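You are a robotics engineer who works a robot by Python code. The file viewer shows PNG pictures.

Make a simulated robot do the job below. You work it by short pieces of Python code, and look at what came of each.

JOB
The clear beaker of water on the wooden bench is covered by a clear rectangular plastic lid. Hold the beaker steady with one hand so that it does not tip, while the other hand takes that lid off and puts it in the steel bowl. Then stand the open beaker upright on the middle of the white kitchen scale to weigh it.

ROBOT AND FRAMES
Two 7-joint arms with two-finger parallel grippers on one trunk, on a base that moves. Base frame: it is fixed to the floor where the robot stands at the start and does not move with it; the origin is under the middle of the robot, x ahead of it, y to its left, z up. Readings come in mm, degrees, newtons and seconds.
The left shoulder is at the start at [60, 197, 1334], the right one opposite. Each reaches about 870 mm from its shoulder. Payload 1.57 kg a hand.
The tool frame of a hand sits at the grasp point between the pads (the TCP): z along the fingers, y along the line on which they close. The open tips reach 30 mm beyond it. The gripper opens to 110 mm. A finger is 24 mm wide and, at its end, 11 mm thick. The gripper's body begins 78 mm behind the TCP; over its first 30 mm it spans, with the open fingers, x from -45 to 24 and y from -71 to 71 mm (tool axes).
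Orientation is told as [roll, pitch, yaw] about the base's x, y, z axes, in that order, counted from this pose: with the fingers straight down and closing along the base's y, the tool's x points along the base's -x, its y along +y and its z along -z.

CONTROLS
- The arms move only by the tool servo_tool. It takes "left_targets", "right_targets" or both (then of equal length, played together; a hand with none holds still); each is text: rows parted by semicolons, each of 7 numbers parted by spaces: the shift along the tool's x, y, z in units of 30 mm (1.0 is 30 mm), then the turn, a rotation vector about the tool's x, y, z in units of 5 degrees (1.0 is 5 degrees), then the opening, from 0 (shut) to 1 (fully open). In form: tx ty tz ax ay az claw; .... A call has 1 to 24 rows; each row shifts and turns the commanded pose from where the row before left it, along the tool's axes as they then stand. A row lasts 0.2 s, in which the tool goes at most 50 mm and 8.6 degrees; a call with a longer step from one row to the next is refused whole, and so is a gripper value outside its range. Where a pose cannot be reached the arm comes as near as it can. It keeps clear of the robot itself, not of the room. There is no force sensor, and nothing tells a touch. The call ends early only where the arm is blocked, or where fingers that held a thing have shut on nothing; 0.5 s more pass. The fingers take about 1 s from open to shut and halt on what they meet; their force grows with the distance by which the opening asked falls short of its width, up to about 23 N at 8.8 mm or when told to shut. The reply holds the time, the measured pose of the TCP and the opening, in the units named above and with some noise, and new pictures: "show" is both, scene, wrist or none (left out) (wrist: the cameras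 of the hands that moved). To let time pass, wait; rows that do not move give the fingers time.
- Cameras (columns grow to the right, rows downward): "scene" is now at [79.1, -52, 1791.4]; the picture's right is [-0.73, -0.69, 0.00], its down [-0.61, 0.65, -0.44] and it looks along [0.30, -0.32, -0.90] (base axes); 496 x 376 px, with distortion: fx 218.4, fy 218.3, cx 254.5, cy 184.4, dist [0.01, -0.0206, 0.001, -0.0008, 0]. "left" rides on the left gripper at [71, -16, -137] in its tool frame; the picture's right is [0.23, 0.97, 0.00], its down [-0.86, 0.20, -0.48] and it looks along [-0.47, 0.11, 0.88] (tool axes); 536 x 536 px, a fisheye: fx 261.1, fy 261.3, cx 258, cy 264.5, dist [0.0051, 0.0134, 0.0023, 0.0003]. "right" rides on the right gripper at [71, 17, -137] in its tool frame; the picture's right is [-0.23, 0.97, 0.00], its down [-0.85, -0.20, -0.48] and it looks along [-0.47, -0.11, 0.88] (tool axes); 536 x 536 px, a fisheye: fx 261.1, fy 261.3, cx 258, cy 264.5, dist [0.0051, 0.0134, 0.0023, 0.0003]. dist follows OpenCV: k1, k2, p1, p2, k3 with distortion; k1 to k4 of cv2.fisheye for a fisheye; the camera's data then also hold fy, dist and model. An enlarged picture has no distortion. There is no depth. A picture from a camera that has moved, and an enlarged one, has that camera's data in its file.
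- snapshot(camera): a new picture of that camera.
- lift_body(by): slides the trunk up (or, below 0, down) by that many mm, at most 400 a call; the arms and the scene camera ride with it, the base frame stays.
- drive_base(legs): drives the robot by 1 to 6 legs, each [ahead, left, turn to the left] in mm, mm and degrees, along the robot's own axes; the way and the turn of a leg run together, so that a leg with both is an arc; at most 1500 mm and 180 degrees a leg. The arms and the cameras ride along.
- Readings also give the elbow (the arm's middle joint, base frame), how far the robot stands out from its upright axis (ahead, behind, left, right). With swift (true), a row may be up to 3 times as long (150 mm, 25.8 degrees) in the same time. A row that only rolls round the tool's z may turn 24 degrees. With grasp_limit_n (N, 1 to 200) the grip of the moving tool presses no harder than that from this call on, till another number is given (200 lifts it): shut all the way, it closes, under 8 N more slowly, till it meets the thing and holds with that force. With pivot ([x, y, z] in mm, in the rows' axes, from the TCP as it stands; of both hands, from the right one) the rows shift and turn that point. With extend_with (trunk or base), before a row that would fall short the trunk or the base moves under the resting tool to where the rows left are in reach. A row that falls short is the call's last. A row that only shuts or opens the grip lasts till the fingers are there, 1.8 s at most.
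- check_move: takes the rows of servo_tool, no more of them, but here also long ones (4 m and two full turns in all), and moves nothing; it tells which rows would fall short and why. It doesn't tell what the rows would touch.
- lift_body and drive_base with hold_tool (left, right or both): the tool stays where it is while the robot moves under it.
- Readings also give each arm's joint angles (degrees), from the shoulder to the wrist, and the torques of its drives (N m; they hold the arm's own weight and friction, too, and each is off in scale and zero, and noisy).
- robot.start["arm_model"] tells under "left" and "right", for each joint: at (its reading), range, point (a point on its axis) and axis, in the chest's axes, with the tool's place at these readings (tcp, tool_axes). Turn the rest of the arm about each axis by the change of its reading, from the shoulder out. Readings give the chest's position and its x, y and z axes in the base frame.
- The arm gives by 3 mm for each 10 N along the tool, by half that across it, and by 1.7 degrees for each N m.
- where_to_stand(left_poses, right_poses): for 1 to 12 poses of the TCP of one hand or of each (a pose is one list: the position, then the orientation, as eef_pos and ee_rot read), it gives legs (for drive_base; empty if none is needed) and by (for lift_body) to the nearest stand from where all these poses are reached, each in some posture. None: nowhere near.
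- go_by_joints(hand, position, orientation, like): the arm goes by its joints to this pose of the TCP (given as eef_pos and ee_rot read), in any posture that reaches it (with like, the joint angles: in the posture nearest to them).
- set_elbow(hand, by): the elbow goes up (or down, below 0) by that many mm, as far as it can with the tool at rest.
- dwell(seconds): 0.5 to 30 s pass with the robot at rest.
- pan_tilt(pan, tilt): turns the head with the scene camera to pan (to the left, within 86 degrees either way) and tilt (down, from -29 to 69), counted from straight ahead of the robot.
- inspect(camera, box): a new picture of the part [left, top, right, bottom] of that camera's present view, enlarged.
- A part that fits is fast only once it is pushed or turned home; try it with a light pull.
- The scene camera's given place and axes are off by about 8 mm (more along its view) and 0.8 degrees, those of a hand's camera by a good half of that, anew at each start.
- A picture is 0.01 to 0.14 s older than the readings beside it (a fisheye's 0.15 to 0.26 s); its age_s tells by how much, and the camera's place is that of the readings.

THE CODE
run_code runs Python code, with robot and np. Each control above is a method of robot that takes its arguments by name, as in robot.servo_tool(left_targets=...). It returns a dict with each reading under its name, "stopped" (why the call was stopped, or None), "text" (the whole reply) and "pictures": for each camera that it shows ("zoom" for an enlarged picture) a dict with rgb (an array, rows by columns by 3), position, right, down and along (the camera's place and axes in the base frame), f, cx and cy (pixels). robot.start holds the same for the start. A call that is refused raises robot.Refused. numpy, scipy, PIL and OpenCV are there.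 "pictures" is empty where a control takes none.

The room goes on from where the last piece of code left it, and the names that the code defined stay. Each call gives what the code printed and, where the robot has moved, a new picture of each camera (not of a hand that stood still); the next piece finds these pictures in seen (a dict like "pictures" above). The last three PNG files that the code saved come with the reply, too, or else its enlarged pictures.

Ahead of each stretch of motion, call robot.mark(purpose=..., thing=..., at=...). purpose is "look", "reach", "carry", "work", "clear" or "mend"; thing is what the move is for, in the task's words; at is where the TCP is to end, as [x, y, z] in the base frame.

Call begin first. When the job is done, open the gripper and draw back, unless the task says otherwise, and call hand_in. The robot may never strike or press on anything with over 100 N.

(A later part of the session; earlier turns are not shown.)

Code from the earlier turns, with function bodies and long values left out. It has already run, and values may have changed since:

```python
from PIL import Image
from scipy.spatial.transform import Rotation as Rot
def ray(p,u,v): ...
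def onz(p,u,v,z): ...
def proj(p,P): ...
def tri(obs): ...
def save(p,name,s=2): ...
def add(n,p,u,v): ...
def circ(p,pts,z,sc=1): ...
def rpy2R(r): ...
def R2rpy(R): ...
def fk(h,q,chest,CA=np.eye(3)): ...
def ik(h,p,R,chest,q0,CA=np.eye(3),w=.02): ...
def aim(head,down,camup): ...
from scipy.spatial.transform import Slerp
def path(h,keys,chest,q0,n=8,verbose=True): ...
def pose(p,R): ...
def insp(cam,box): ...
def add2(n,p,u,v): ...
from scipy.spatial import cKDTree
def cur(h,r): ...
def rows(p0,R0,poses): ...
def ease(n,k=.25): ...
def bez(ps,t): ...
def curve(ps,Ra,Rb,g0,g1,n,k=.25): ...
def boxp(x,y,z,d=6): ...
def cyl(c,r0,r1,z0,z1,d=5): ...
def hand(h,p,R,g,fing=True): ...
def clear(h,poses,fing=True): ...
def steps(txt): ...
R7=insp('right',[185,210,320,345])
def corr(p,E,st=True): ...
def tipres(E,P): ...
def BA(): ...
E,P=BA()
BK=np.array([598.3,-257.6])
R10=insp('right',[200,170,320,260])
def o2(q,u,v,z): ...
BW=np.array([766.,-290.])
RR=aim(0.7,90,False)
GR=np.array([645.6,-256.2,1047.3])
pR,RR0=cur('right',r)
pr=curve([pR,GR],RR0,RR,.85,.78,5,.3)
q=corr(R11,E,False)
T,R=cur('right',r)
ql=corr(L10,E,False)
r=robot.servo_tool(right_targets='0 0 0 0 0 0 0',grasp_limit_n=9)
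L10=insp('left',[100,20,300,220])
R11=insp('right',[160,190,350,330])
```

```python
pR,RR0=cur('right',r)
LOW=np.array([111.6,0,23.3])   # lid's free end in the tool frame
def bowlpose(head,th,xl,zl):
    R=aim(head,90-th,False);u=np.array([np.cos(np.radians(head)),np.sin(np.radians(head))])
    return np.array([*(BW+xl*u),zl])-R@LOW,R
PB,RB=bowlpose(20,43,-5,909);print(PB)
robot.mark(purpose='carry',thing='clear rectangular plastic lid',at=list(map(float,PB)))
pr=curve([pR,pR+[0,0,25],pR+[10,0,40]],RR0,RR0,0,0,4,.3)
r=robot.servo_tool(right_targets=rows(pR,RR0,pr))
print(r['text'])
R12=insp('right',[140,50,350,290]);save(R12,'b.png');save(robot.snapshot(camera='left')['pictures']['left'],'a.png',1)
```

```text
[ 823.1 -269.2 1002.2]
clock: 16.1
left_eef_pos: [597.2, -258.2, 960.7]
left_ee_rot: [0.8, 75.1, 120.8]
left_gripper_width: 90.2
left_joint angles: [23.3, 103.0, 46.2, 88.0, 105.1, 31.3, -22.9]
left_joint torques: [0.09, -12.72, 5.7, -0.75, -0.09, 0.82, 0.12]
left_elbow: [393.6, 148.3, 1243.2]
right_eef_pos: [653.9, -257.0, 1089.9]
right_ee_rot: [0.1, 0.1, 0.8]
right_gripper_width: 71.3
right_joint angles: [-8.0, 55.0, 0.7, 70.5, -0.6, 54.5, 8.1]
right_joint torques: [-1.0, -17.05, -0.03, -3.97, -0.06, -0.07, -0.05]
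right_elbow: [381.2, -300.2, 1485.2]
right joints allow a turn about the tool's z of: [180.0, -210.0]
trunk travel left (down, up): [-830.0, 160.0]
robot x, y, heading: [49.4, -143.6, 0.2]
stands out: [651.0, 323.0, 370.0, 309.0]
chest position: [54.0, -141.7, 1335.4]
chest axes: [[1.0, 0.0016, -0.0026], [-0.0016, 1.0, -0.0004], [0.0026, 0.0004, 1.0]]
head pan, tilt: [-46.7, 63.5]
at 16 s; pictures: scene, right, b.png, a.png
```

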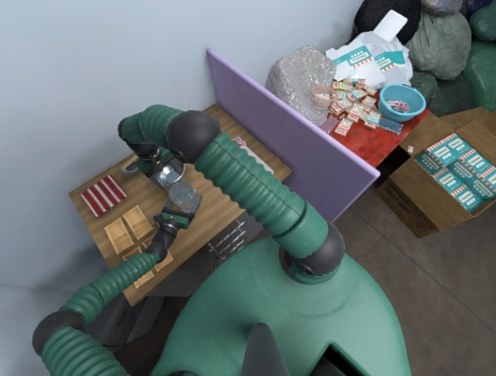

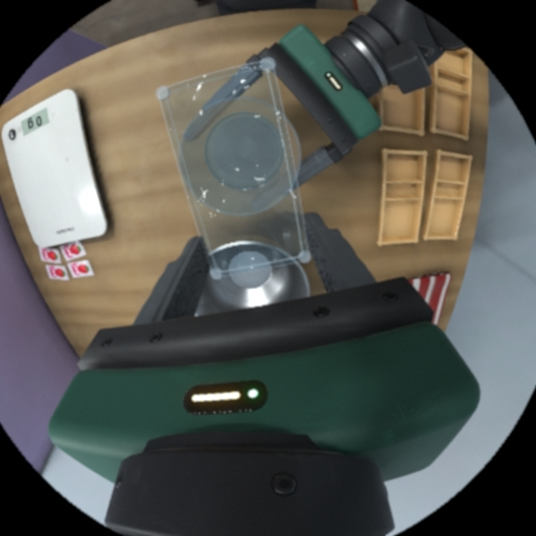

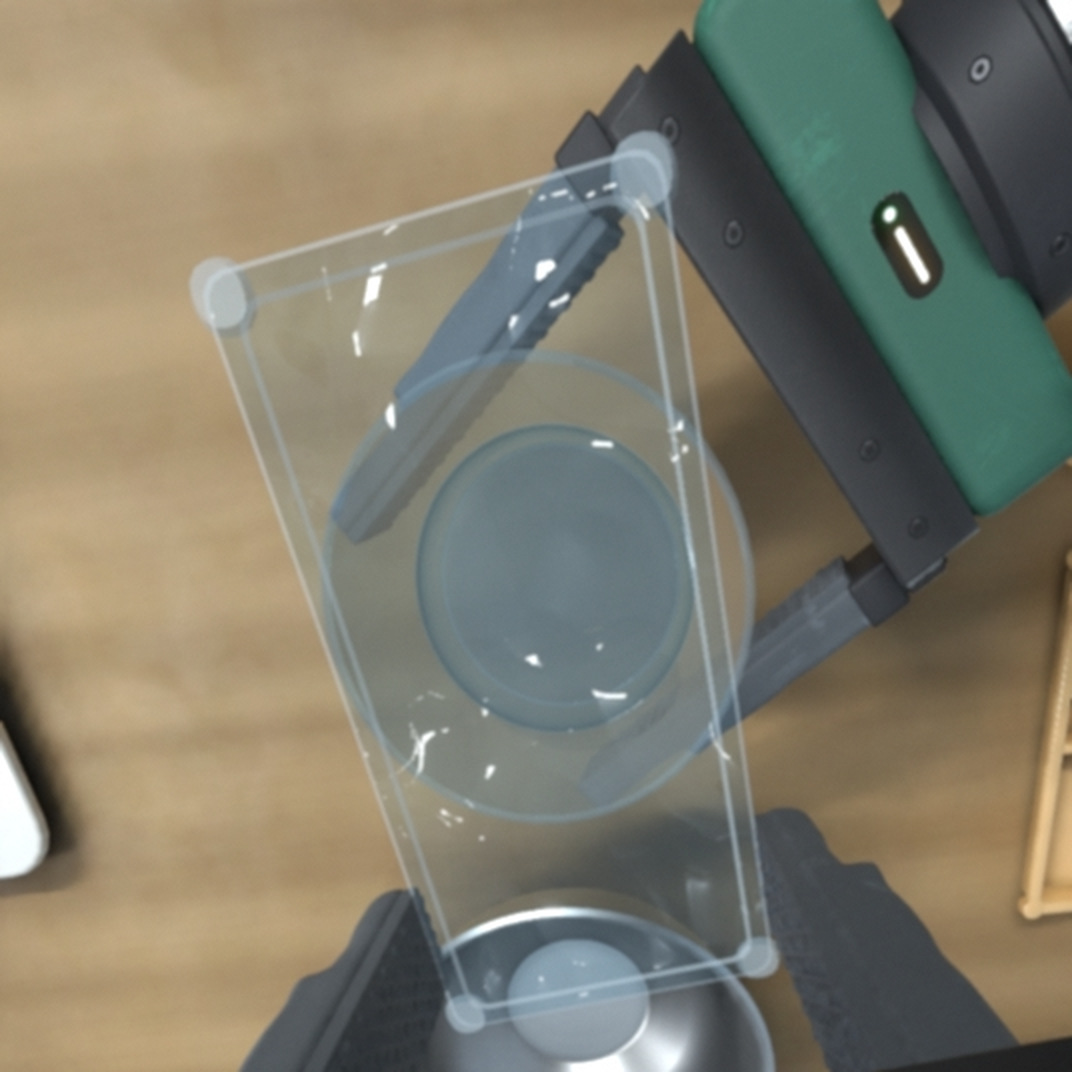

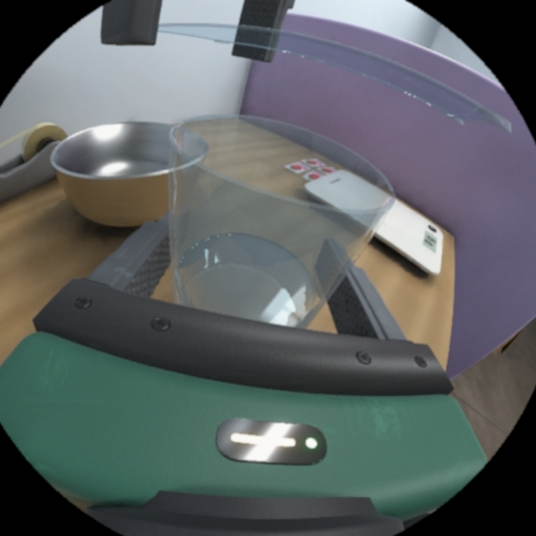

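```python
ENV={'beaker':cyl(BK,43,48.5,896,1025),'bowlrim':np.vstack([cyl(BW,72.3,72.3,960,967.5,3),cyl(BW,76.3,76.3,960,967.5,3)]),'lefthand':hand('left',*cur('left',r),.82),'tape':boxp((875,960),(-300,-150),(896,985),8)}
TREE={k:cKDTree(v) for k,v in ENV.items()}
LIDP=boxp((-24,116),(-37.5,37.5),(21.5,25),4)
def lidclear(poses): return {k:round(float(min(t.query(LIDP@R.T+p)[0].min() for p,R,g in poses)),1) for k,t in TREE.items()}
pR,RR0=cur('right',r)
e0=pR+RR0@LOW;e1=PB+RB@LOW+[0,0,22]
sl=Slerp([0,1],Rot.from_matrix([RR0,RB]));pr=[]
for t in ease(13,.25):
    R=sl(min(1,1-(1-min(t,1))**1.3)).as_matrix();pr.append((bez([e0,e0+[130,-15,10],e1+[0,0,110],e1],t)-R@LOW,R,0))
print(clear('right',[(a,b,.65) for a,b,c in pr]),lidclear(pr));print(clear('right',[(PB,RB,.65),(PB,RB,.8)]))
tr=rows(pR,RR0,pr);print(steps(tr))
print(robot.check_move(right_targets=rows(pR,RR0,pr+[(PB,RB,0)]))['text'])
C1=np.array(r['chest position']);CA=np.array(r['chest axes']).T
path('right',[(a,b) for a,b,c in pr[::2]]+[(PB,RB)],C1,r['right_joint angles'],n=2);
```

```text
{'beaker': 30.4, 'bowlrim': 26.9, 'lefthand': 77.1, 'tape': 24.8, 'zmin': 994.0} {'beaker': 33.0, 'bowlrim': 15.6, 'lefthand': 46.7, 'tape': 31.1}
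{'beaker': 17.6, 'bowlrim': 6.4, 'lefthand': 65.8, 'tape': 9.7, 'zmin': 972.0}
(np.float64(31.1), np.float64(5.9))
every row is in reach
  right [-7.6 55.4  0.9 69.5 -0.6 54.2  7.4] err 0.0 elbow [ 385.7 -298.8 1483.3] wrist [ 656.4 -258.2 1335. ]
  right [-6.2 56.9  1.9 64.2 -0.9 51.2  3.7] err 0.0 elbow [ 390.  -304.5 1476.3] wrist [ 670.4 -265.2 1346.9]
  right [-3.4 59.7  4.4 58.6 -1.  43.6 -2.9] err 0.0 elbow [ 397.7 -316.1 1462.4] wrist [ 684.7 -280.  1347.2]
  right [  0.1  62.9   8.2  57.2  -0.9  33.  -10.2] err 0.0 elbow [ 404.7 -331.2 1446.7] wrist [ 688.9 -296.9 1324.3]
  right [  4.7  67.   14.2  58.9  -1.5  20.3 -18.4] err 0.0 elbow [ 411.4 -351.6 1425.9] wrist [ 683.5 -313.1 1279.5]
  right [  9.3  72.9  20.9  60.7  -3.9   9.5 -25.6] err 0.0 elbow [ 416.9 -373.2 1396. ] wrist [ 671.6 -323.9 1223.8]
  right [ 10.5  75.7  22.7  60.4  -4.9   6.6 -27.5] err 0.0 elbow [ 418.6 -378.7 1381.6] wrist [ 667.3 -326.  1201.9]
  right [ 10.4  79.2  23.3  57.8  -5.4   6.  -28.4] err 0.0 elbow [ 420.9 -378.3 1362.7] wrist [ 667.3 -326.  1179.9]
at 16 s; pictures: scene
```

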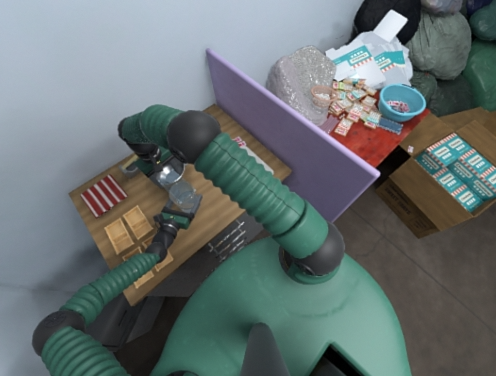

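```python
r=robot.servo_tool(right_targets=tr)
print(r['text'],pr[-1][0],R2rpy(RB))
R13=insp('right',[110,30,360,290]);L11=insp('left',[20,40,230,240]);save(R13,'a.png');save(L11,'b.png')
```

```text
clock: 19.1
left_eef_pos: [597.3, -258.2, 960.7]
left_ee_rot: [0.9, 75.0, 120.9]
left_gripper_width: 90.2
left_joint angles: [23.3, 102.9, 46.2, 88.1, 105.2, 31.3, -23.0]
left_joint torques: [-0.05, -12.37, 5.56, -0.82, -0.1, 0.77, 0.11]
left_elbow: [393.6, 148.3, 1243.2]
right_eef_pos: [824.3, -269.9, 1021.6]
right_ee_rot: [-0.4, -43.1, 20.4]
right_gripper_width: 71.3
right_joint angles: [10.1, 75.1, 22.1, 61.2, -3.6, 6.1, -28.5]
right_joint torques: [-0.79, -18.91, 2.62, -4.08, 0.1, -0.83, -0.03]
right_elbow: [415.5, -378.9, 1384.8]
right joints allow a turn about the tool's z of: [260.0, -190.0]
trunk travel left (down, up): [-830.0, 160.0]
robot x, y, heading: [49.4, -143.6, 0.2]
stands out: [816.0, 322.0, 370.0, 309.0]
chest position: [53.8, -140.9, 1334.8]
chest axes: [[1.0, 0.0016, -0.0027], [-0.0016, 1.0, -0.0001], [0.0027, 0.0001, 1.0]]
head pan, tilt: [-46.7, 63.5] [ 823.1 -269.2 1024.2] [  0. -43.  20.]
at 19 s; pictures: scene, right, a.png, b.png
```

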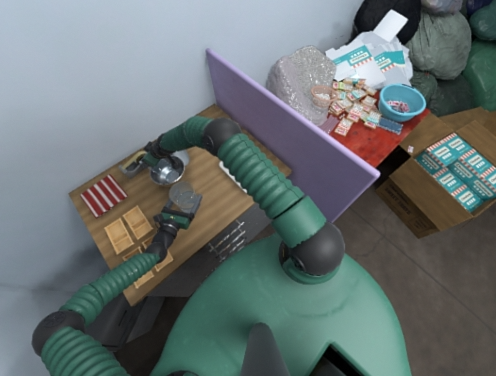

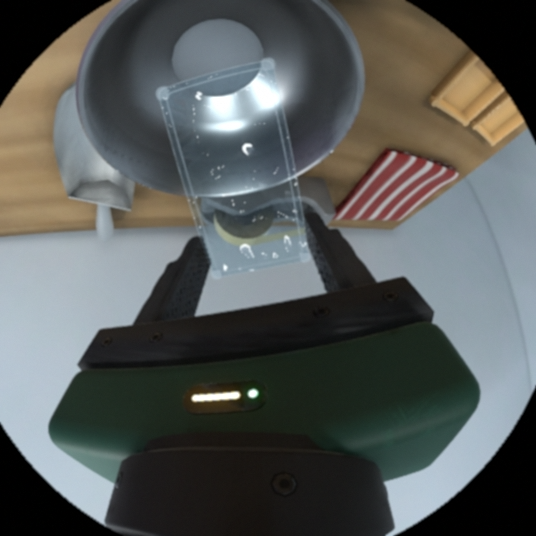

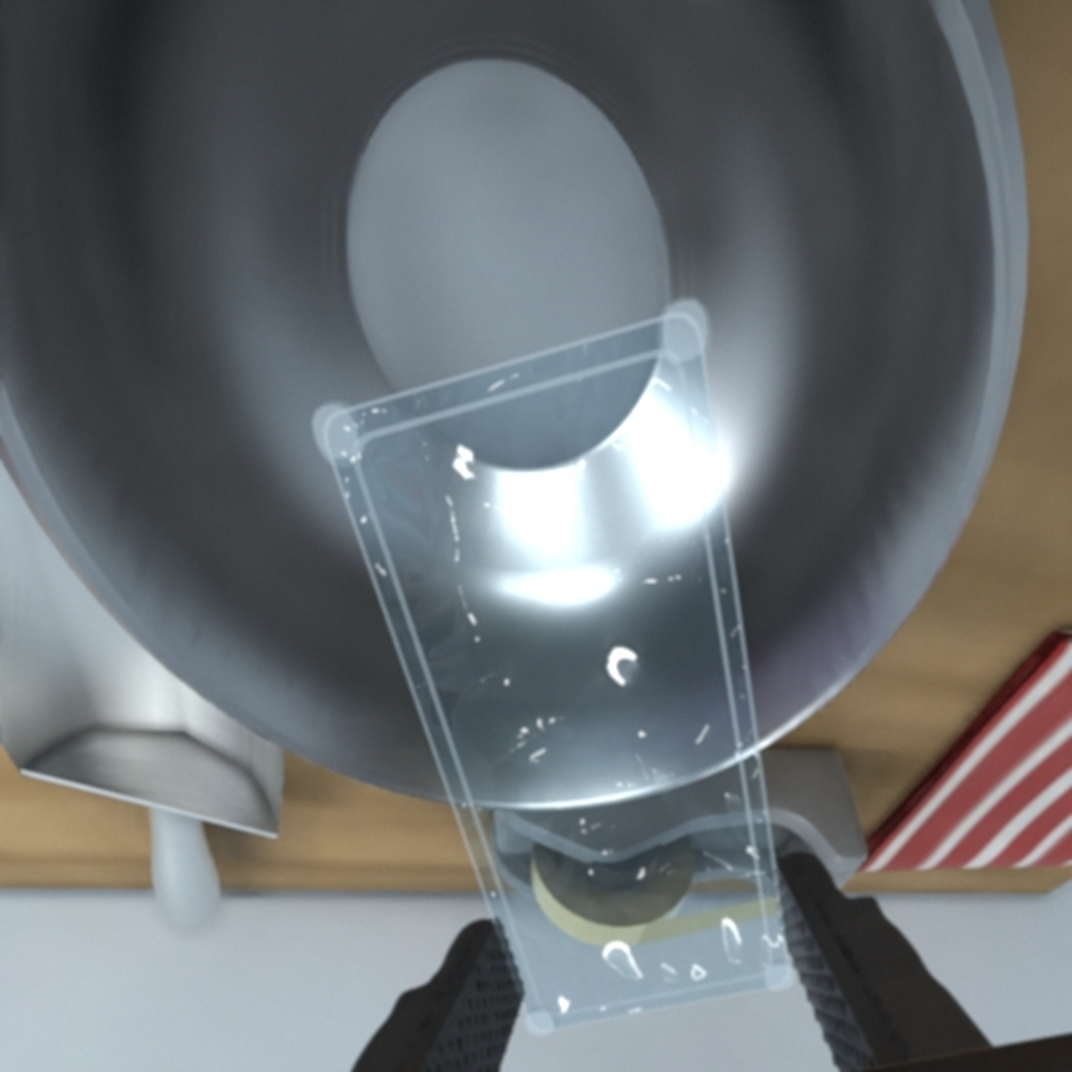

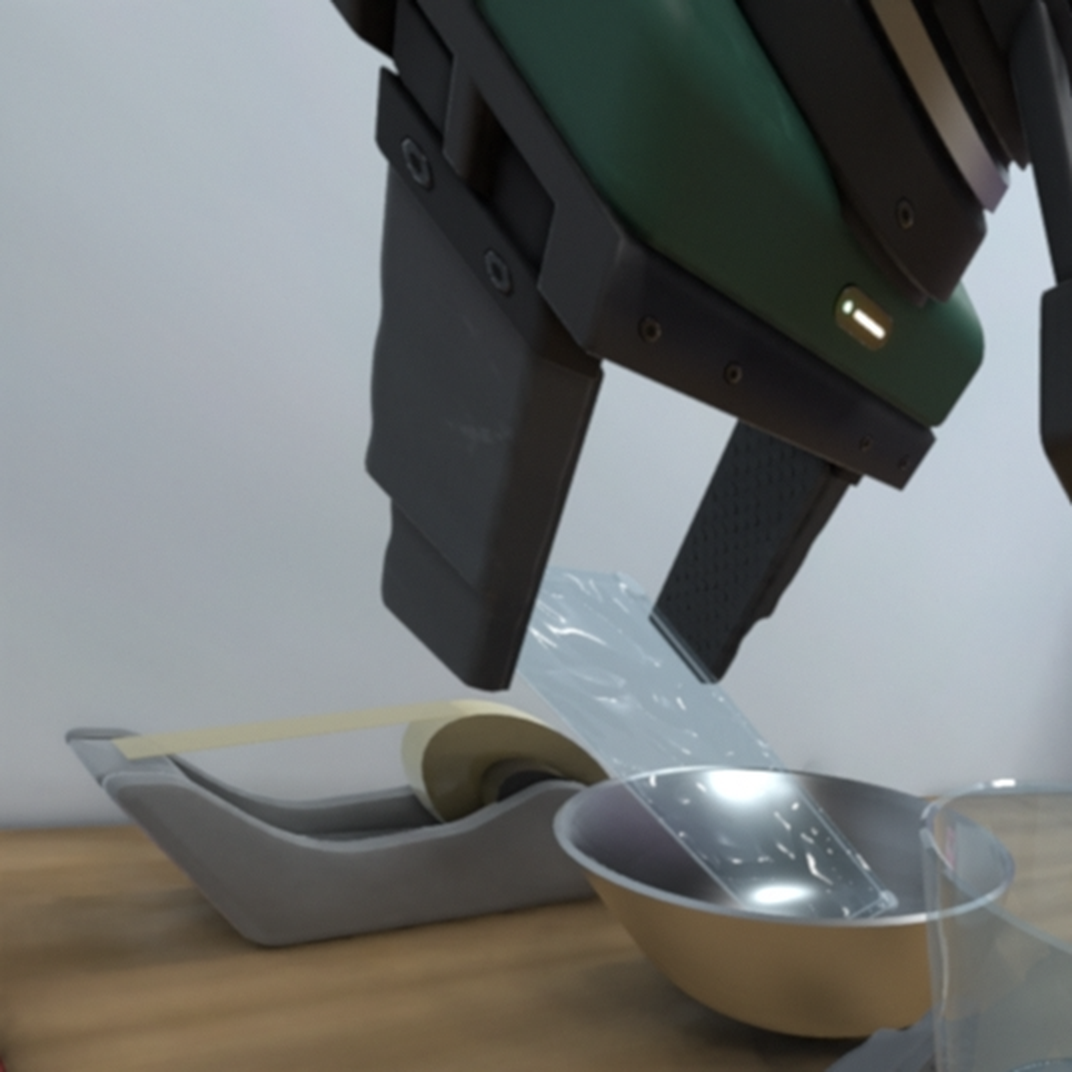

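```python
bb13=[(347,240),(370,135),(430,72),(490,59),(560,80),(630,150),(669,280),(650,380),(600,445),(525,471),(400,395)]
bb7=[(388,460),(425,375),(540,324),(650,360),(701,460),(660,555),(545,598),(430,555)]
for zz in (895,900,905): print('bb',zz,circ(R13,bb13,zz,2),circ(R7,bb7,zz,2))
o13=[(0,450),(60,560),(150,660),(280,748),(420,798),(560,809),(700,778),(840,690),(950,555),(1015,380),(1028,220),(993,20)]
for zz in (963,966,969): print('outer rim',zz,circ(R13,o13,zz,2))
T,R=cur('right',r);q=corr(R13,E)
ds=[ray(q,u/2-.25,v/2-.25) for u,v in [(337,432),(686,330),(778,975),(539,1022)]]
for o,d in ds:
    t=((T+R@[0,0,23.3])-o)@R[:,2]/(d@R[:,2]);print(o+t*d,R.T@(o+t*d-T))
print(tri([(q,168.2,215.7),(corr(L11,E),443.5,450)]))
```

```text
bb 895 (array([ 765.3, -287.8]), np.float64(32.3), 0.24) (array([ 768.7, -290.3]), np.float64(32.4), 0.18)
bb 900 (array([ 762.9, -288.3]), np.float64(31.4), 0.24) (array([ 766. , -289.5]), np.float64(31.9), 0.18)
bb 905 (array([ 760.5, -288.7]), np.float64(30.5), 0.23) (array([ 763.2, -288.8]), np.float64(31.5), 0.17)
outer rim 963 (array([ 766.5, -287.9]), np.float64(78.6), 0.42)
outer rim 966 (array([ 764.2, -288.3]), np.float64(76.6), 0.41)
outer rim 969 (array([ 761.9, -288.7]), np.float64(74.6), 0.4)
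[ 773.1 -324.1  927.4] [113.3 -32.8  23.3]
[ 749.6 -260.2  927. ] [113.3  35.3  23.3]
[ 841.8 -227.  1018.7] [-20.9  34.3  23.3]
[ 865.  -290.3 1019. ] [-20.9 -33.2  23.3]
(array([ 771.5, -323.6,  930.3]), [0.3, 0.3])
at 19 s; pictures: none, as the robot has not moved
```

```python
pR,RR0=cur('right',r);PB=pR+[-2.9,1.9,-22.5]
pr=curve([pR,PB],RR0,RR0,0,0,4,.3)
robot.mark(purpose='carry',thing='clear rectangular plastic lid',at=list(map(float,PB)))
r=robot.servo_tool(right_targets=rows(pR,RR0,pr))
print(r['stopped'],r['right_eef_pos'],PB,r['right_gripper_width'])
L11=insp('left',[20,40,230,240]);save(L11,'a.png',1)
if not r['stopped']:
    robot.mark(purpose='clear',thing='clear rectangular plastic lid',at=[560,-560,1300])
    r=robot.servo_tool(right_targets='0 0 0 0 0 0 0.8')
    print(r['text'])
    L11=insp('left',[20,40,230,240]);save(L11,'b.png',2)
```

```text
None [820.4, -268.3, 1002.6] [ 821.4 -268.   999.1] 71.3
clock: 20.8
left_eef_pos: [597.3, -258.3, 960.7]
left_ee_rot: [0.9, 75.0, 120.9]
left_gripper_width: 90.2
left_joint angles: [23.3, 103.0, 46.2, 88.1, 105.2, 31.3, -23.0]
left_joint torques: [-0.04, -12.62, 5.8, -0.85, -0.21, 0.77, 0.12]
left_elbow: [393.6, 148.3, 1243.2]
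right_eef_pos: [821.1, -268.2, 1001.5]
right_ee_rot: [-0.1, -43.1, 20.2]
right_gripper_width: 88.5
right_joint angles: [10.1, 77.9, 22.6, 60.1, -4.1, 4.6, -29.1]
right_joint torques: [-0.68, -18.78, 2.73, -3.86, 0.01, -0.81, -0.05]
right_elbow: [418.3, -381.2, 1370.6]
right joints allow a turn about the tool's z of: [260.0, -200.0]
trunk travel left (down, up): [-830.0, 160.0]
robot x, y, heading: [49.4, -143.6, 0.2]
stands out: [816.0, 322.0, 370.0, 309.0]
chest position: [53.8, -140.8, 1334.7]
chest axes: [[1.0, 0.0016, -0.0027], [-0.0016, 1.0, -0.0002], [0.0027, 0.0002, 1.0]]
head pan, tilt: [-46.7, 63.5]
at 21 s; pictures: scene, right, a.png, b.png
```

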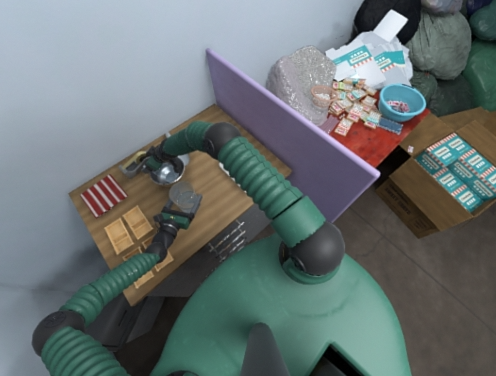

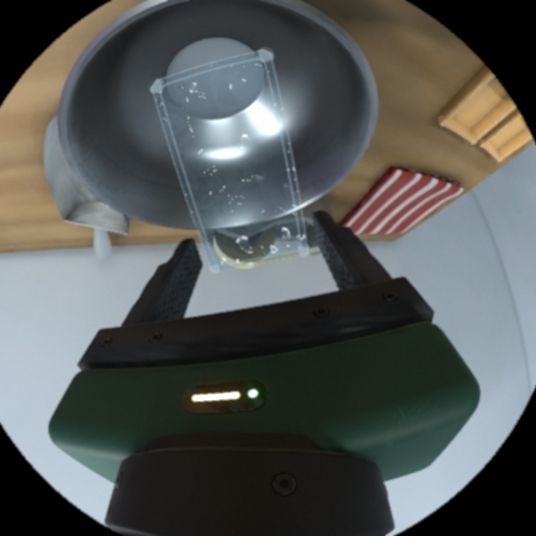

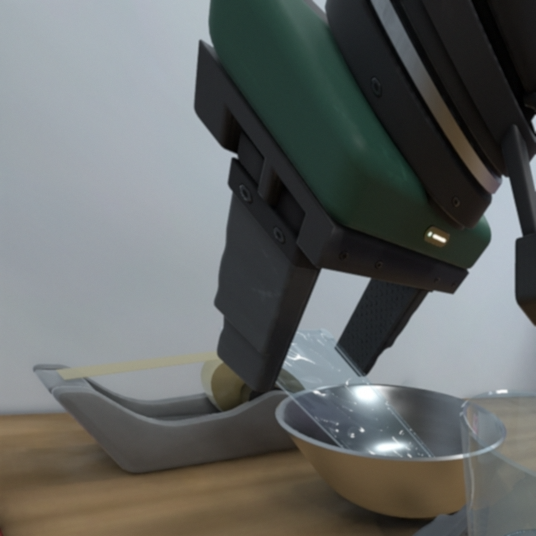

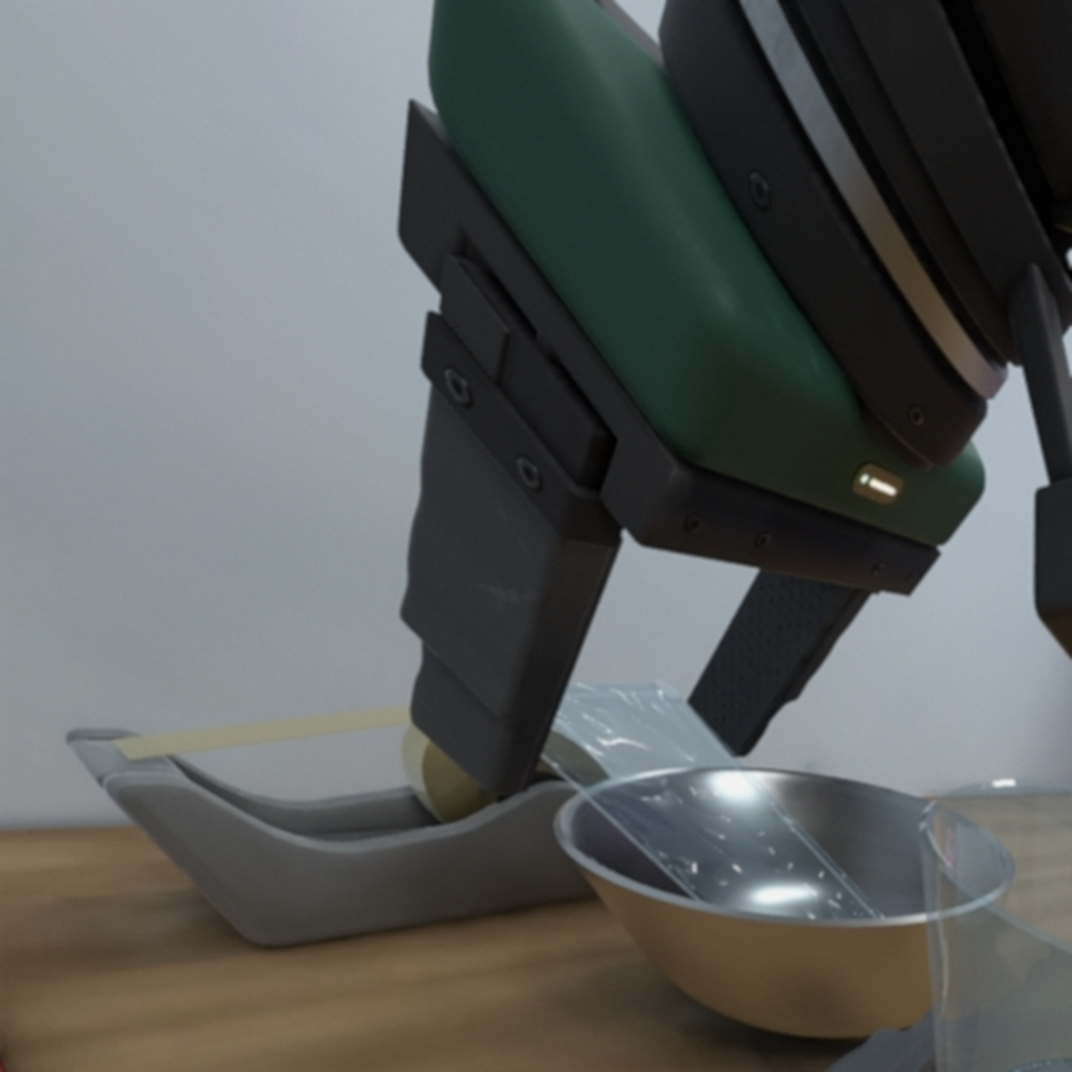

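```python
pR,RR0=cur('right',r);PK=np.array([605,-520,1235.]);RK=aim(0,90,False)
pr=curve([pR,pR+[-50,-20,110],PK+[70,110,0],PK],RR0,RK,.8,1,13,.22)
tr=rows(pR,RR0,pr);print(steps(tr),clear('right',pr[1:]))
robot.mark(purpose='clear',thing='clear rectangular plastic lid',at=list(map(float,PK)))
r=robot.servo_tool(right_targets=tr)
print(r['text'])
R14=insp('right',[130,70,310,250]);save(R14,'a.png')
```

```text
(np.float64(44.6), np.float64(4.7)) {'beaker': 32.4, 'bowlrim': 25.9, 'lefthand': 94.4, 'tape': 34.2, 'zmin': 993.3}
clock: 24.6
left_eef_pos: [597.4, -258.5, 960.7]
left_ee_rot: [0.9, 75.1, 120.9]
left_gripper_width: 90.2
left_joint angles: [23.3, 103.0, 46.2, 88.0, 105.0, 31.4, -22.8]
left_joint torques: [-0.68, -12.31, 5.84, -0.46, -0.15, 0.73, 0.03]
left_elbow: [393.6, 148.3, 1243.2]
right_eef_pos: [604.8, -518.8, 1234.8]
right_ee_rot: [0.0, 0.1, 0.1]
right_gripper_width: 108.5
right_joint angles: [21.5, 38.5, 2.2, 72.3, -1.5, 69.2, -19.2]
right_joint torques: [-1.04, -14.73, 0.25, -4.99, -0.02, 0.06, -0.05]
right_elbow: [315.8, -419.6, 1558.7]
right joints allow a turn about the tool's z of: [210.0, -170.0]
trunk travel left (down, up): [-830.0, 160.0]
robot x, y, heading: [49.4, -143.6, 0.2]
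stands out: [612.0, 322.0, 369.0, 448.0]
chest position: [53.3, -141.4, 1334.8]
chest axes: [[1.0, 0.0016, -0.0023], [-0.0016, 1.0, 0.0003], [0.0023, -0.0003, 1.0]]
head pan, tilt: [-46.7, 63.5]
at 25 s; pictures: scene, right, a.png
```

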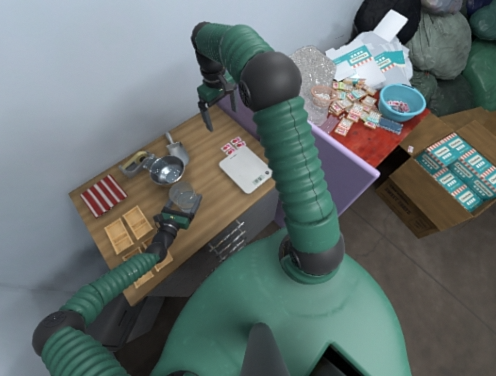

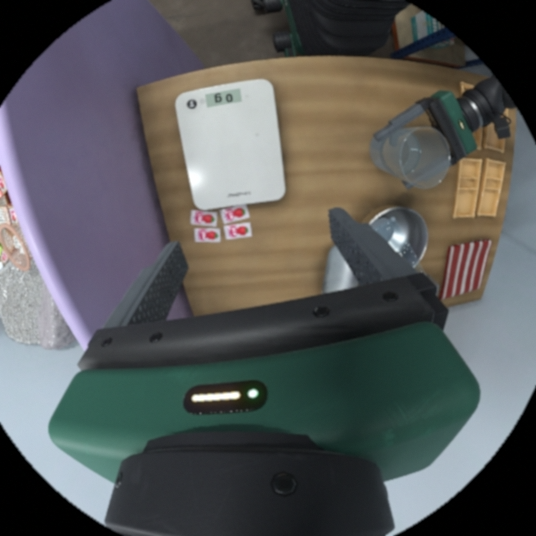

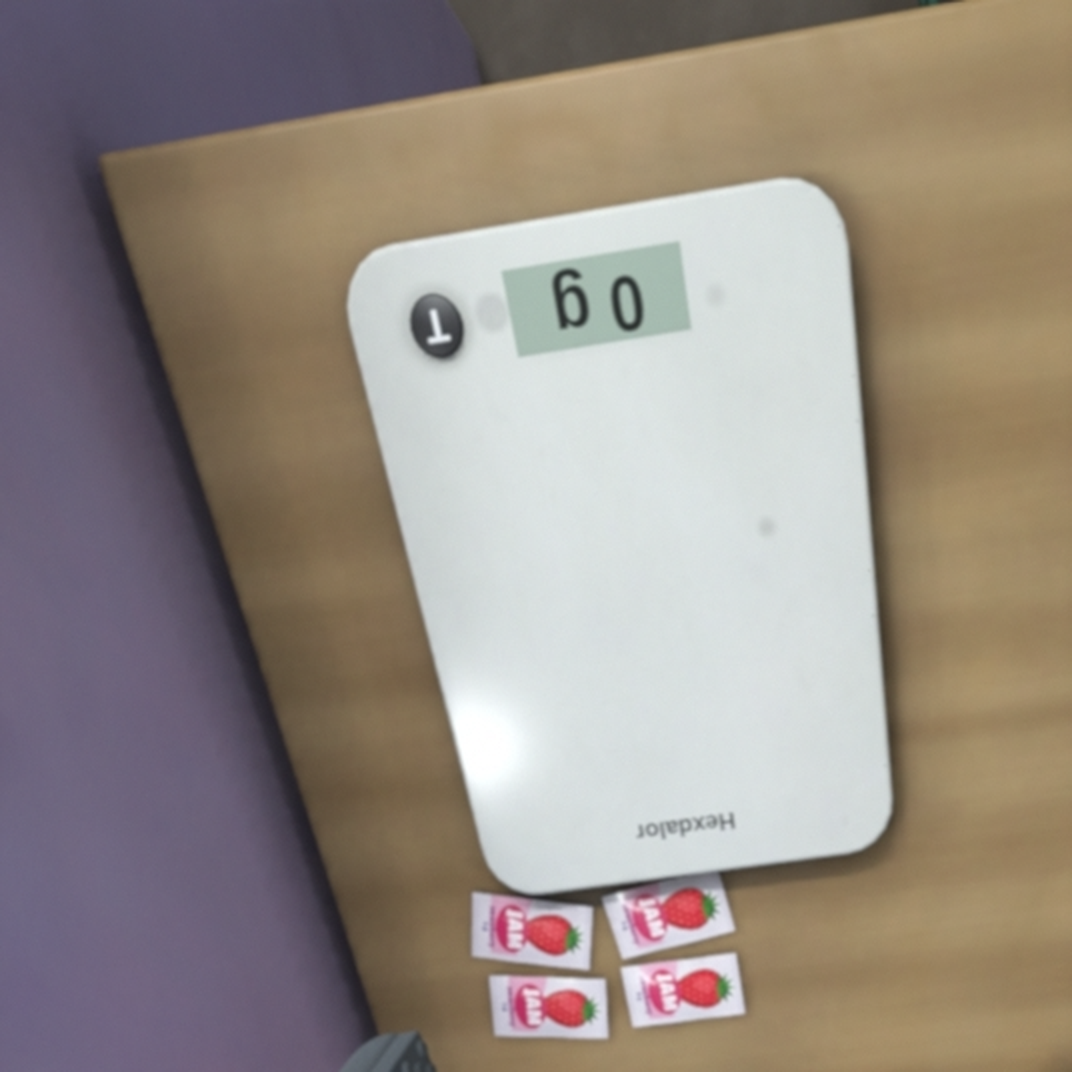

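```python
q=corr(R14,E)
ed=[[(420,238),(760,182)],[(853,290),(889,780)],[(840,855),(560,893)],[(478,830),(356,350)]]
ln=[[o2(q,*uv,912)[:2] for uv in e] for e in ed]
def inter(a,b):
    t=np.linalg.solve(np.c_[a[1]-a[0],b[0]-b[1]],b[0]-a[0]);return a[0]+t[0]*(a[1]-a[0])
cs=np.array([inter(ln[i],ln[i-1]) for i in range(4)]);print(cs,cs.mean(0),'spot',o2(q,767,527,912),P['spot'])
SC=cs.mean(0)+(P['spot']-o2(q,767,527,912))[:2];print(SC)
pL,RL0=cur('left',r)
PS=np.array([SC[0]+2,SC[1],pL[2]+16.5]);hov=PS+[0,0,14]
pl=curve([pL,pL+[0,0,65],pL+[-8,-30,70],hov+[8,30,35],hov+[0,0,25],hov],RL0,RL0,0,0,18,.15)
tl=rows(pL,RL0,pl);print(steps(tl));print(np.array([a for a,b,c in pl]))
print(robot.check_move(left_targets=rows(pL,RL0,pl+[(PS,RL0,0),(PS-110*RL0[:,2],RL0,0)]))['text'])
RH=cKDTree(hand('right',*cur('right',r),1));print(min(RH.query(hand('left',*a))[0].min() for a in pl))
path('left',[(a,b) for a,b,c in pl[2::3]],C1,r['left_joint angles'],n=2);
```

```text
[[ 423.8 -623.3]
 [ 439.  -453.3]
 [ 658.5 -473.8]
 [ 644.5 -642.2]] [ 541.5 -548.2] spot [ 533.  -499.8  912. ] [ 531.7 -503.7  911.9]
[ 540.2 -552.1]
(np.float64(33.7), np.float64(0.0))
[[ 597.4 -258.5  964.5]
 [ 597.2 -259.4  975.1]
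 [ 596.2 -263.9  989.6]
 [ 594.1 -274.2 1001.5]
 [ 590.9 -290.8 1010.3]
 [ 586.7 -313.4 1016.4]
 [ 581.6 -340.9 1020.2]
 [ 575.8 -372.2 1022.3]
 [ 569.8 -405.3 1022.8]
 [ 563.8 -438.5 1022.1]
 [ 558.  -469.7 1020.2]
 [ 552.9 -497.3 1017.4]
 [ 548.7 -519.8 1013.6]
 [ 545.5 -536.4 1008.8]
 [ 543.4 -546.7 1003.1]
 [ 542.4 -551.2  996.9]
 [ 542.2 -552.1  992.7]
 [ 542.2 -552.1  991.2]]
every row is in reach
92.23377060400479
  left [ 23.6  99.2  47.6  92.8 111.7  30.5 -27.5] err 0.0 elbow [ 399.1  155.4 1261.9] wrist [ 478.9  -60.5 1052.1]
  left [ 16.5  95.7  49.2  94.9 126.4  32.8 -36.2] err 0.0 elbow [ 413.1  119.7 1281.6] wrist [ 469.3 -110.  1078.9]
  left [  1.5  96.1  51.5  87.7 141.   35.5 -42.6] err 0.0 elbow [ 418.6   38.5 1280.5] wrist [ 452.5 -201.9 1085.4]
  left [-14.4  99.6  54.4  72.3 149.2  34.  -44.6] err 0.0 elbow [ 397.7  -45.4 1263.8] wrist [ 435.6 -293.9 1079.9]
  left [-24.7 104.   56.6  57.9 149.4  30.3 -42.8] err 0.0 elbow [ 368.7  -93.1 1242. ] wrist [ 426.  -343.4 1065.7]
  left [-26.8 106.2  57.3  53.5 146.8  29.2 -40.6] err 0.0 elbow [ 359.5 -100.9 1230.7] wrist [ 424.8 -348.7 1053.8]
at 25 s; pictures: scene
```

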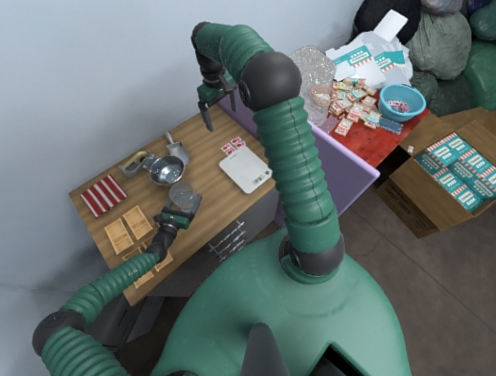

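```python
Lb=robot.snapshot(camera='left')['pictures']['left']
robot.mark(purpose='carry',thing='open beaker',at=list(map(float,PS)))
r=robot.servo_tool(left_targets=tl)
print(r['text'])
R15=insp('right',[130,70,310,250]);save(R15,'a.png');S8=insp('scene',[205,130,290,200]);save(S8,'b.png')
Image.fromarray(np.hstack([Lb['rgb'],robot.snapshot(camera='left')['pictures']['left']['rgb']])).save('c.png')
```

```text
clock: 29.4
left_eef_pos: [542.6, -553.2, 988.3]
left_ee_rot: [1.0, 75.1, 120.9]
left_gripper_width: 90.2
left_joint angles: [-25.3, 106.1, 58.1, 55.7, 146.8, 29.7, -42.2]
left_joint torques: [0.18, -18.41, 6.95, -2.55, -0.65, 1.55, 0.04]
left_elbow: [361.6, -96.3, 1230.7]
right_eef_pos: [604.7, -519.2, 1234.0]
right_ee_rot: [0.0, 0.2, 0.1]
right_gripper_width: 108.5
right_joint angles: [21.3, 38.3, 2.2, 72.4, -1.6, 69.3, -19.0]
right_joint torques: [-0.54, -15.02, 0.23, -4.86, -0.04, 0.01, -0.08]
right_elbow: [316.7, -418.4, 1557.6]
left joints allow a turn about the tool's z of: [0.0, -30.0]
trunk travel left (down, up): [-830.0, 160.0]
robot x, y, heading: [49.4, -143.6, 0.2]
stands out: [602.0, 322.0, 309.0, 467.0]
chest position: [53.9, -145.0, 1333.8]
chest axes: [[1.0, 0.0016, -0.003], [-0.0016, 1.0, 0.0025], [0.003, -0.0025, 1.0]]
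head pan, tilt: [-46.7, 63.5]
at 29 s; pictures: scene, left, a.png, b.png, c.png
```

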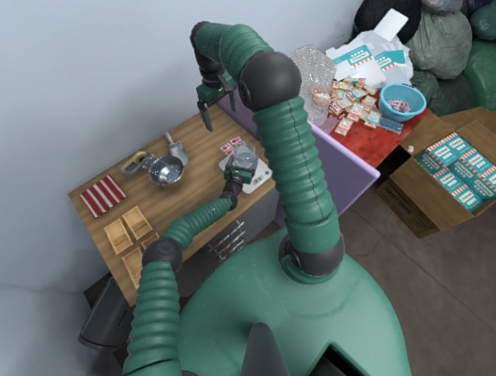

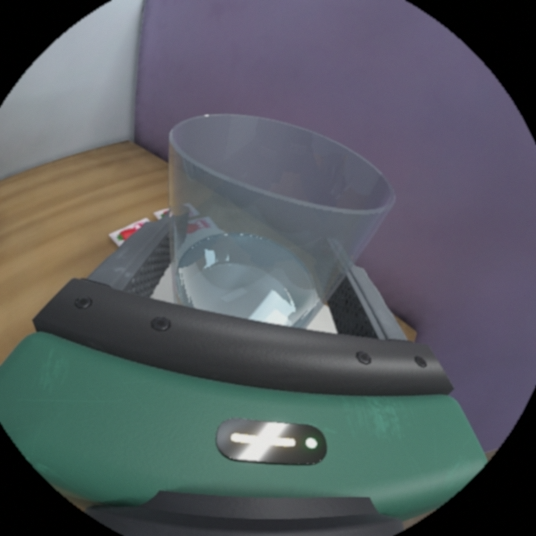

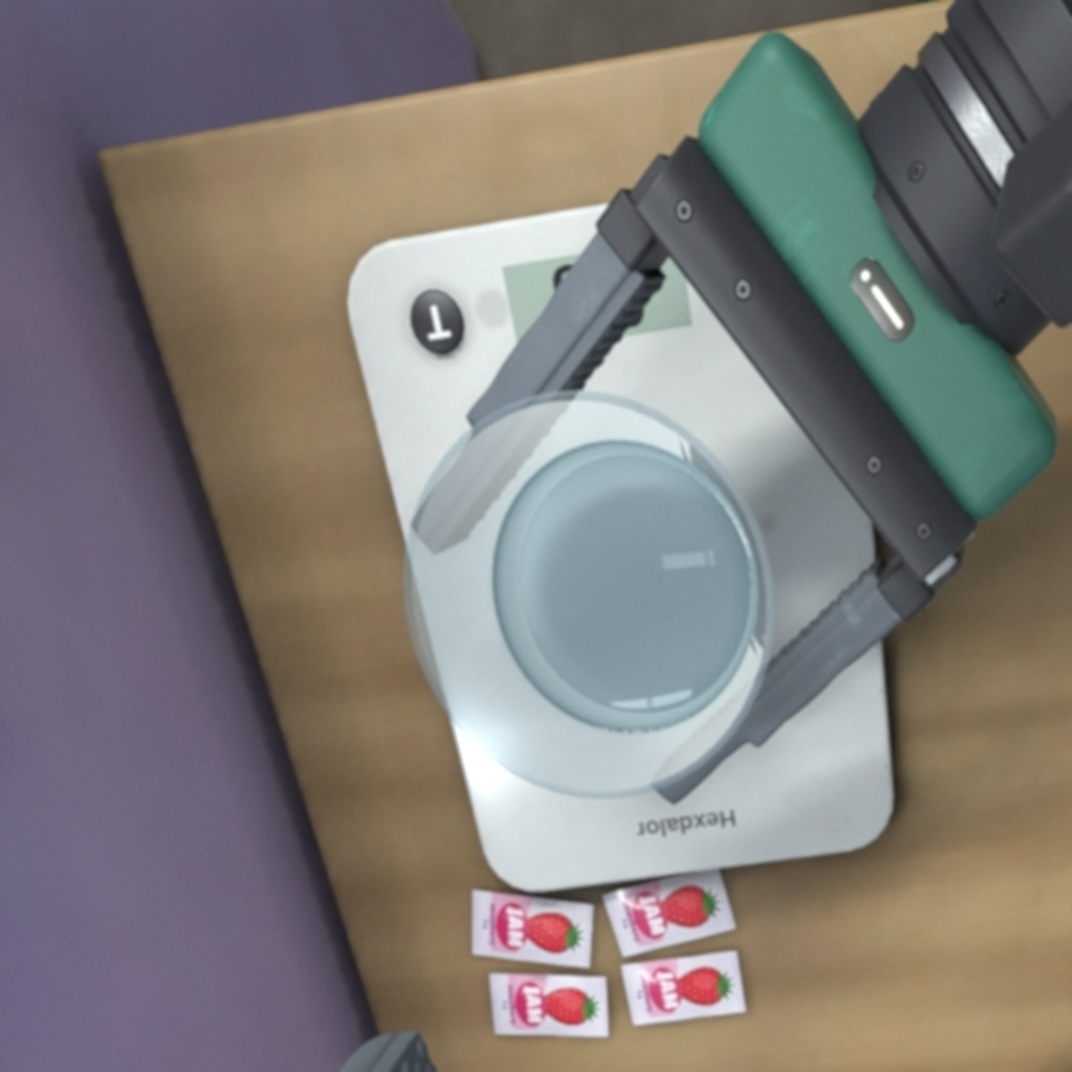

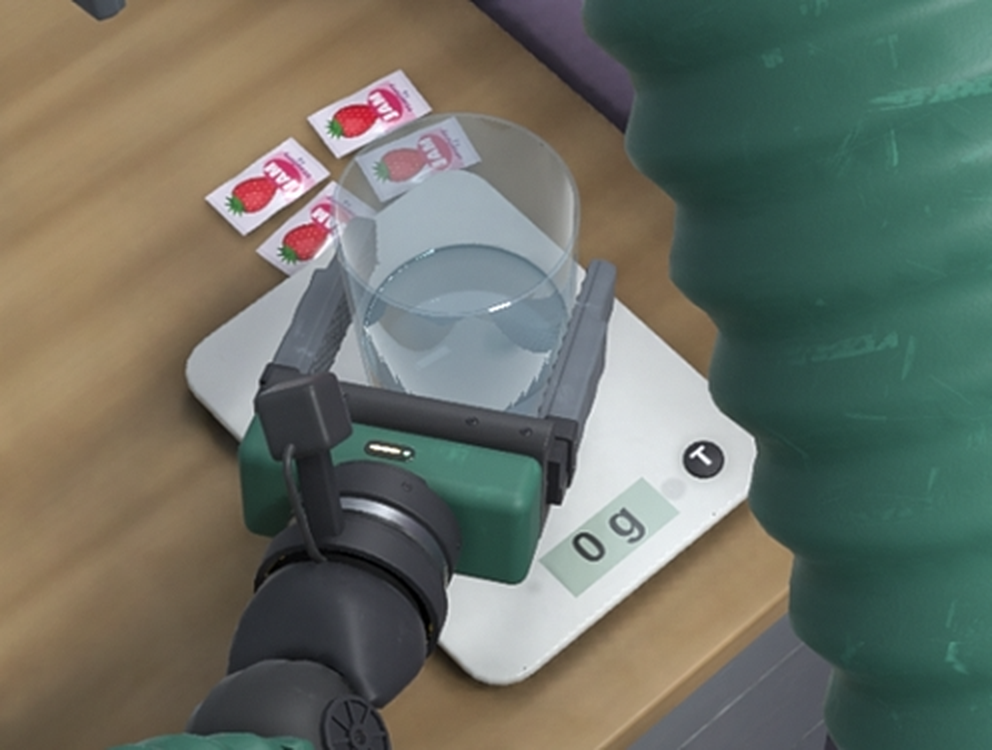

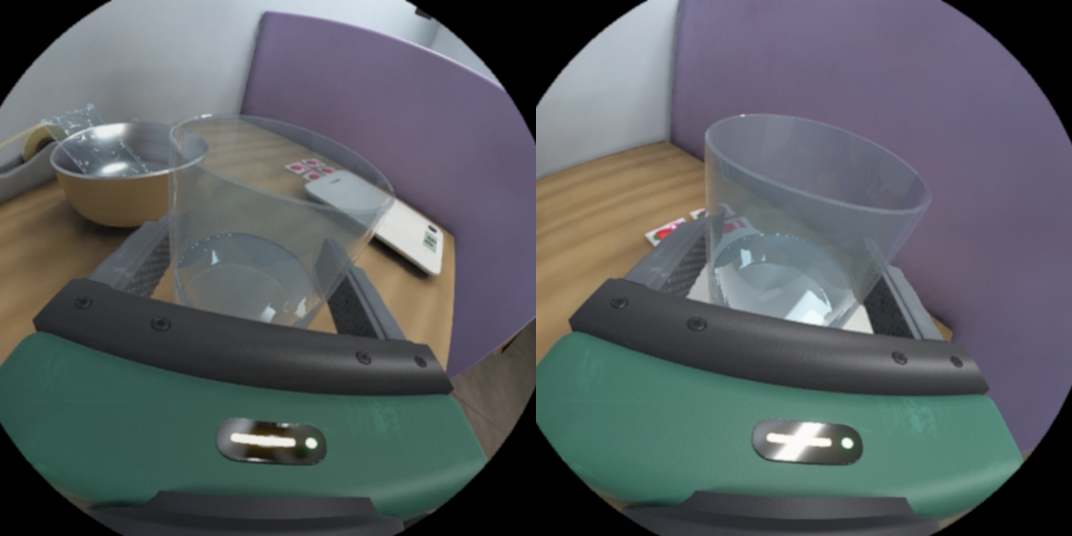

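```python
q=corr(R15,E);off=(P['spot']-o2(q,768,524,912))[:2]
c,rad,e=circ(R15,[(407,595),(445,465),(520,408),(585,395),(680,425),(745,500),(771,600),(745,710),(680,775),(600,795),(510,772),(440,700)],1052,2)
c=c+off;print('beaker',c,rad,'scale',SC)
pL,RL0=cur('left',r);d=np.clip(SC+[2,0]-c,-4,4);PS=pL+[d[0],d[1],-13.5]
robot.mark(purpose='carry',thing='open beaker',at=list(map(float,PS)))
r=robot.servo_tool(left_targets=rows(pL,RL0,curve([pL,PS+[0,0,5],PS],RL0,RL0,0,0,4,.3)))
print(r['stopped'],r['left_eef_pos'],r['left_ee_rot'],r['left_joint torques'],PS)
S8=insp('scene',[205,130,290,200]);save(S8,'b.png',1)
```

```text
beaker [ 541.7 -554.3] 47.7 scale [ 540.2 -552.1]
None [543.3, -551.0, 976.1] [0.8, 75.0, 120.8] [0.11, -16.65, 5.47, -2.52, -0.37, 1.04, 0.04] [ 543.1 -551.   974.8]
at 31 s; pictures: scene, left, b.png
```

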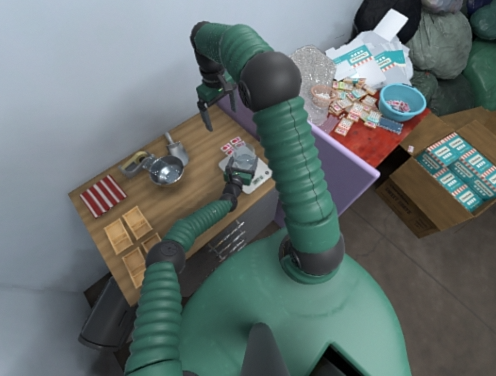

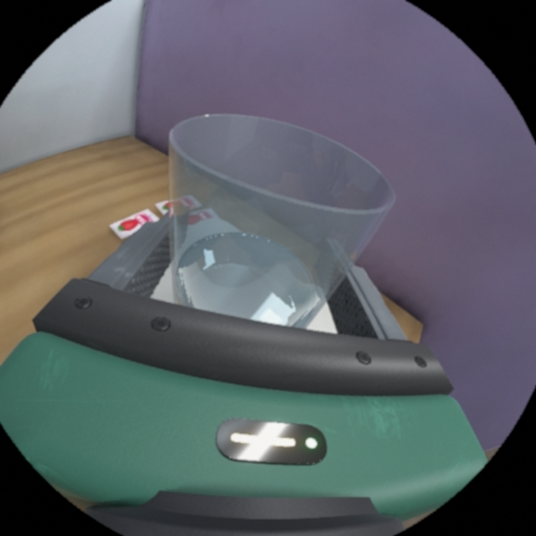

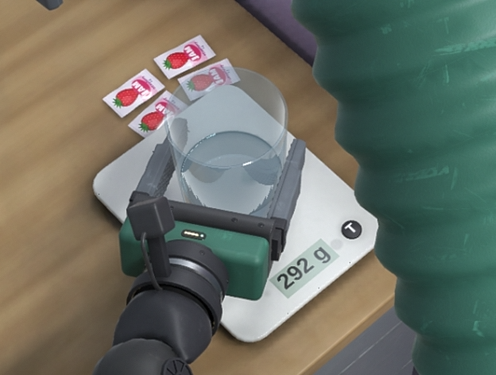

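```python
pL,RL0=cur('left',r);PE=pL-190*RL0[:,2]+[0,0,40]
pl=[(pL,RL0,1)]+curve([pL,pL-70*RL0[:,2],pL-140*RL0[:,2],PE],RL0,RL0,1,1,9,.3)
robot.mark(purpose='clear',thing='open beaker',at=list(map(float,PE)))
r=robot.servo_tool(left_targets=rows(pL,RL0,pl))
print(r['text'])
R16=insp('right',[130,70,310,250]);save(R16,'a.png');S9=insp('scene',[120,115,290,225]);save(S9,'b.png');S10=insp('scene',[142,148,192,193]);save(S10,'c.png')
```

```text
clock: 33.8
left_eef_pos: [452.9, -390.4, 1065.5]
left_ee_rot: [0.9, 74.9, 121.0]
left_gripper_width: 109.9
left_joint angles: [3.0, 88.8, 50.4, 116.4, 155.5, 56.2, -56.8]
left_joint torques: [-0.02, -12.1, 6.64, -0.49, -0.82, 0.67, 0.09]
left_elbow: [423.8, 44.4, 1321.1]
right_eef_pos: [604.4, -519.3, 1234.8]
right_ee_rot: [0.0, 0.2, 0.1]
right_gripper_width: 108.5
right_joint angles: [21.4, 38.4, 2.2, 72.2, -1.5, 69.4, -19.1]
right_joint torques: [-0.62, -15.22, 0.19, -4.84, -0.04, 0.01, -0.09]
right_elbow: [318.4, -419.4, 1556.3]
left joints allow a turn about the tool's z of: [100.0, -70.0]
trunk travel left (down, up): [-830.0, 160.0]
robot x, y, heading: [49.4, -143.6, 0.2]
stands out: [601.0, 322.0, 309.0, 449.0]
chest position: [53.2, -143.4, 1333.3]
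chest axes: [[1.0, 0.0017, -0.0025], [-0.0017, 1.0, 0.0014], [0.0026, -0.0014, 1.0]]
head pan, tilt: [-46.7, 63.5]
at 34 s; pictures: scene, left, a.png, b.png, c.png
```

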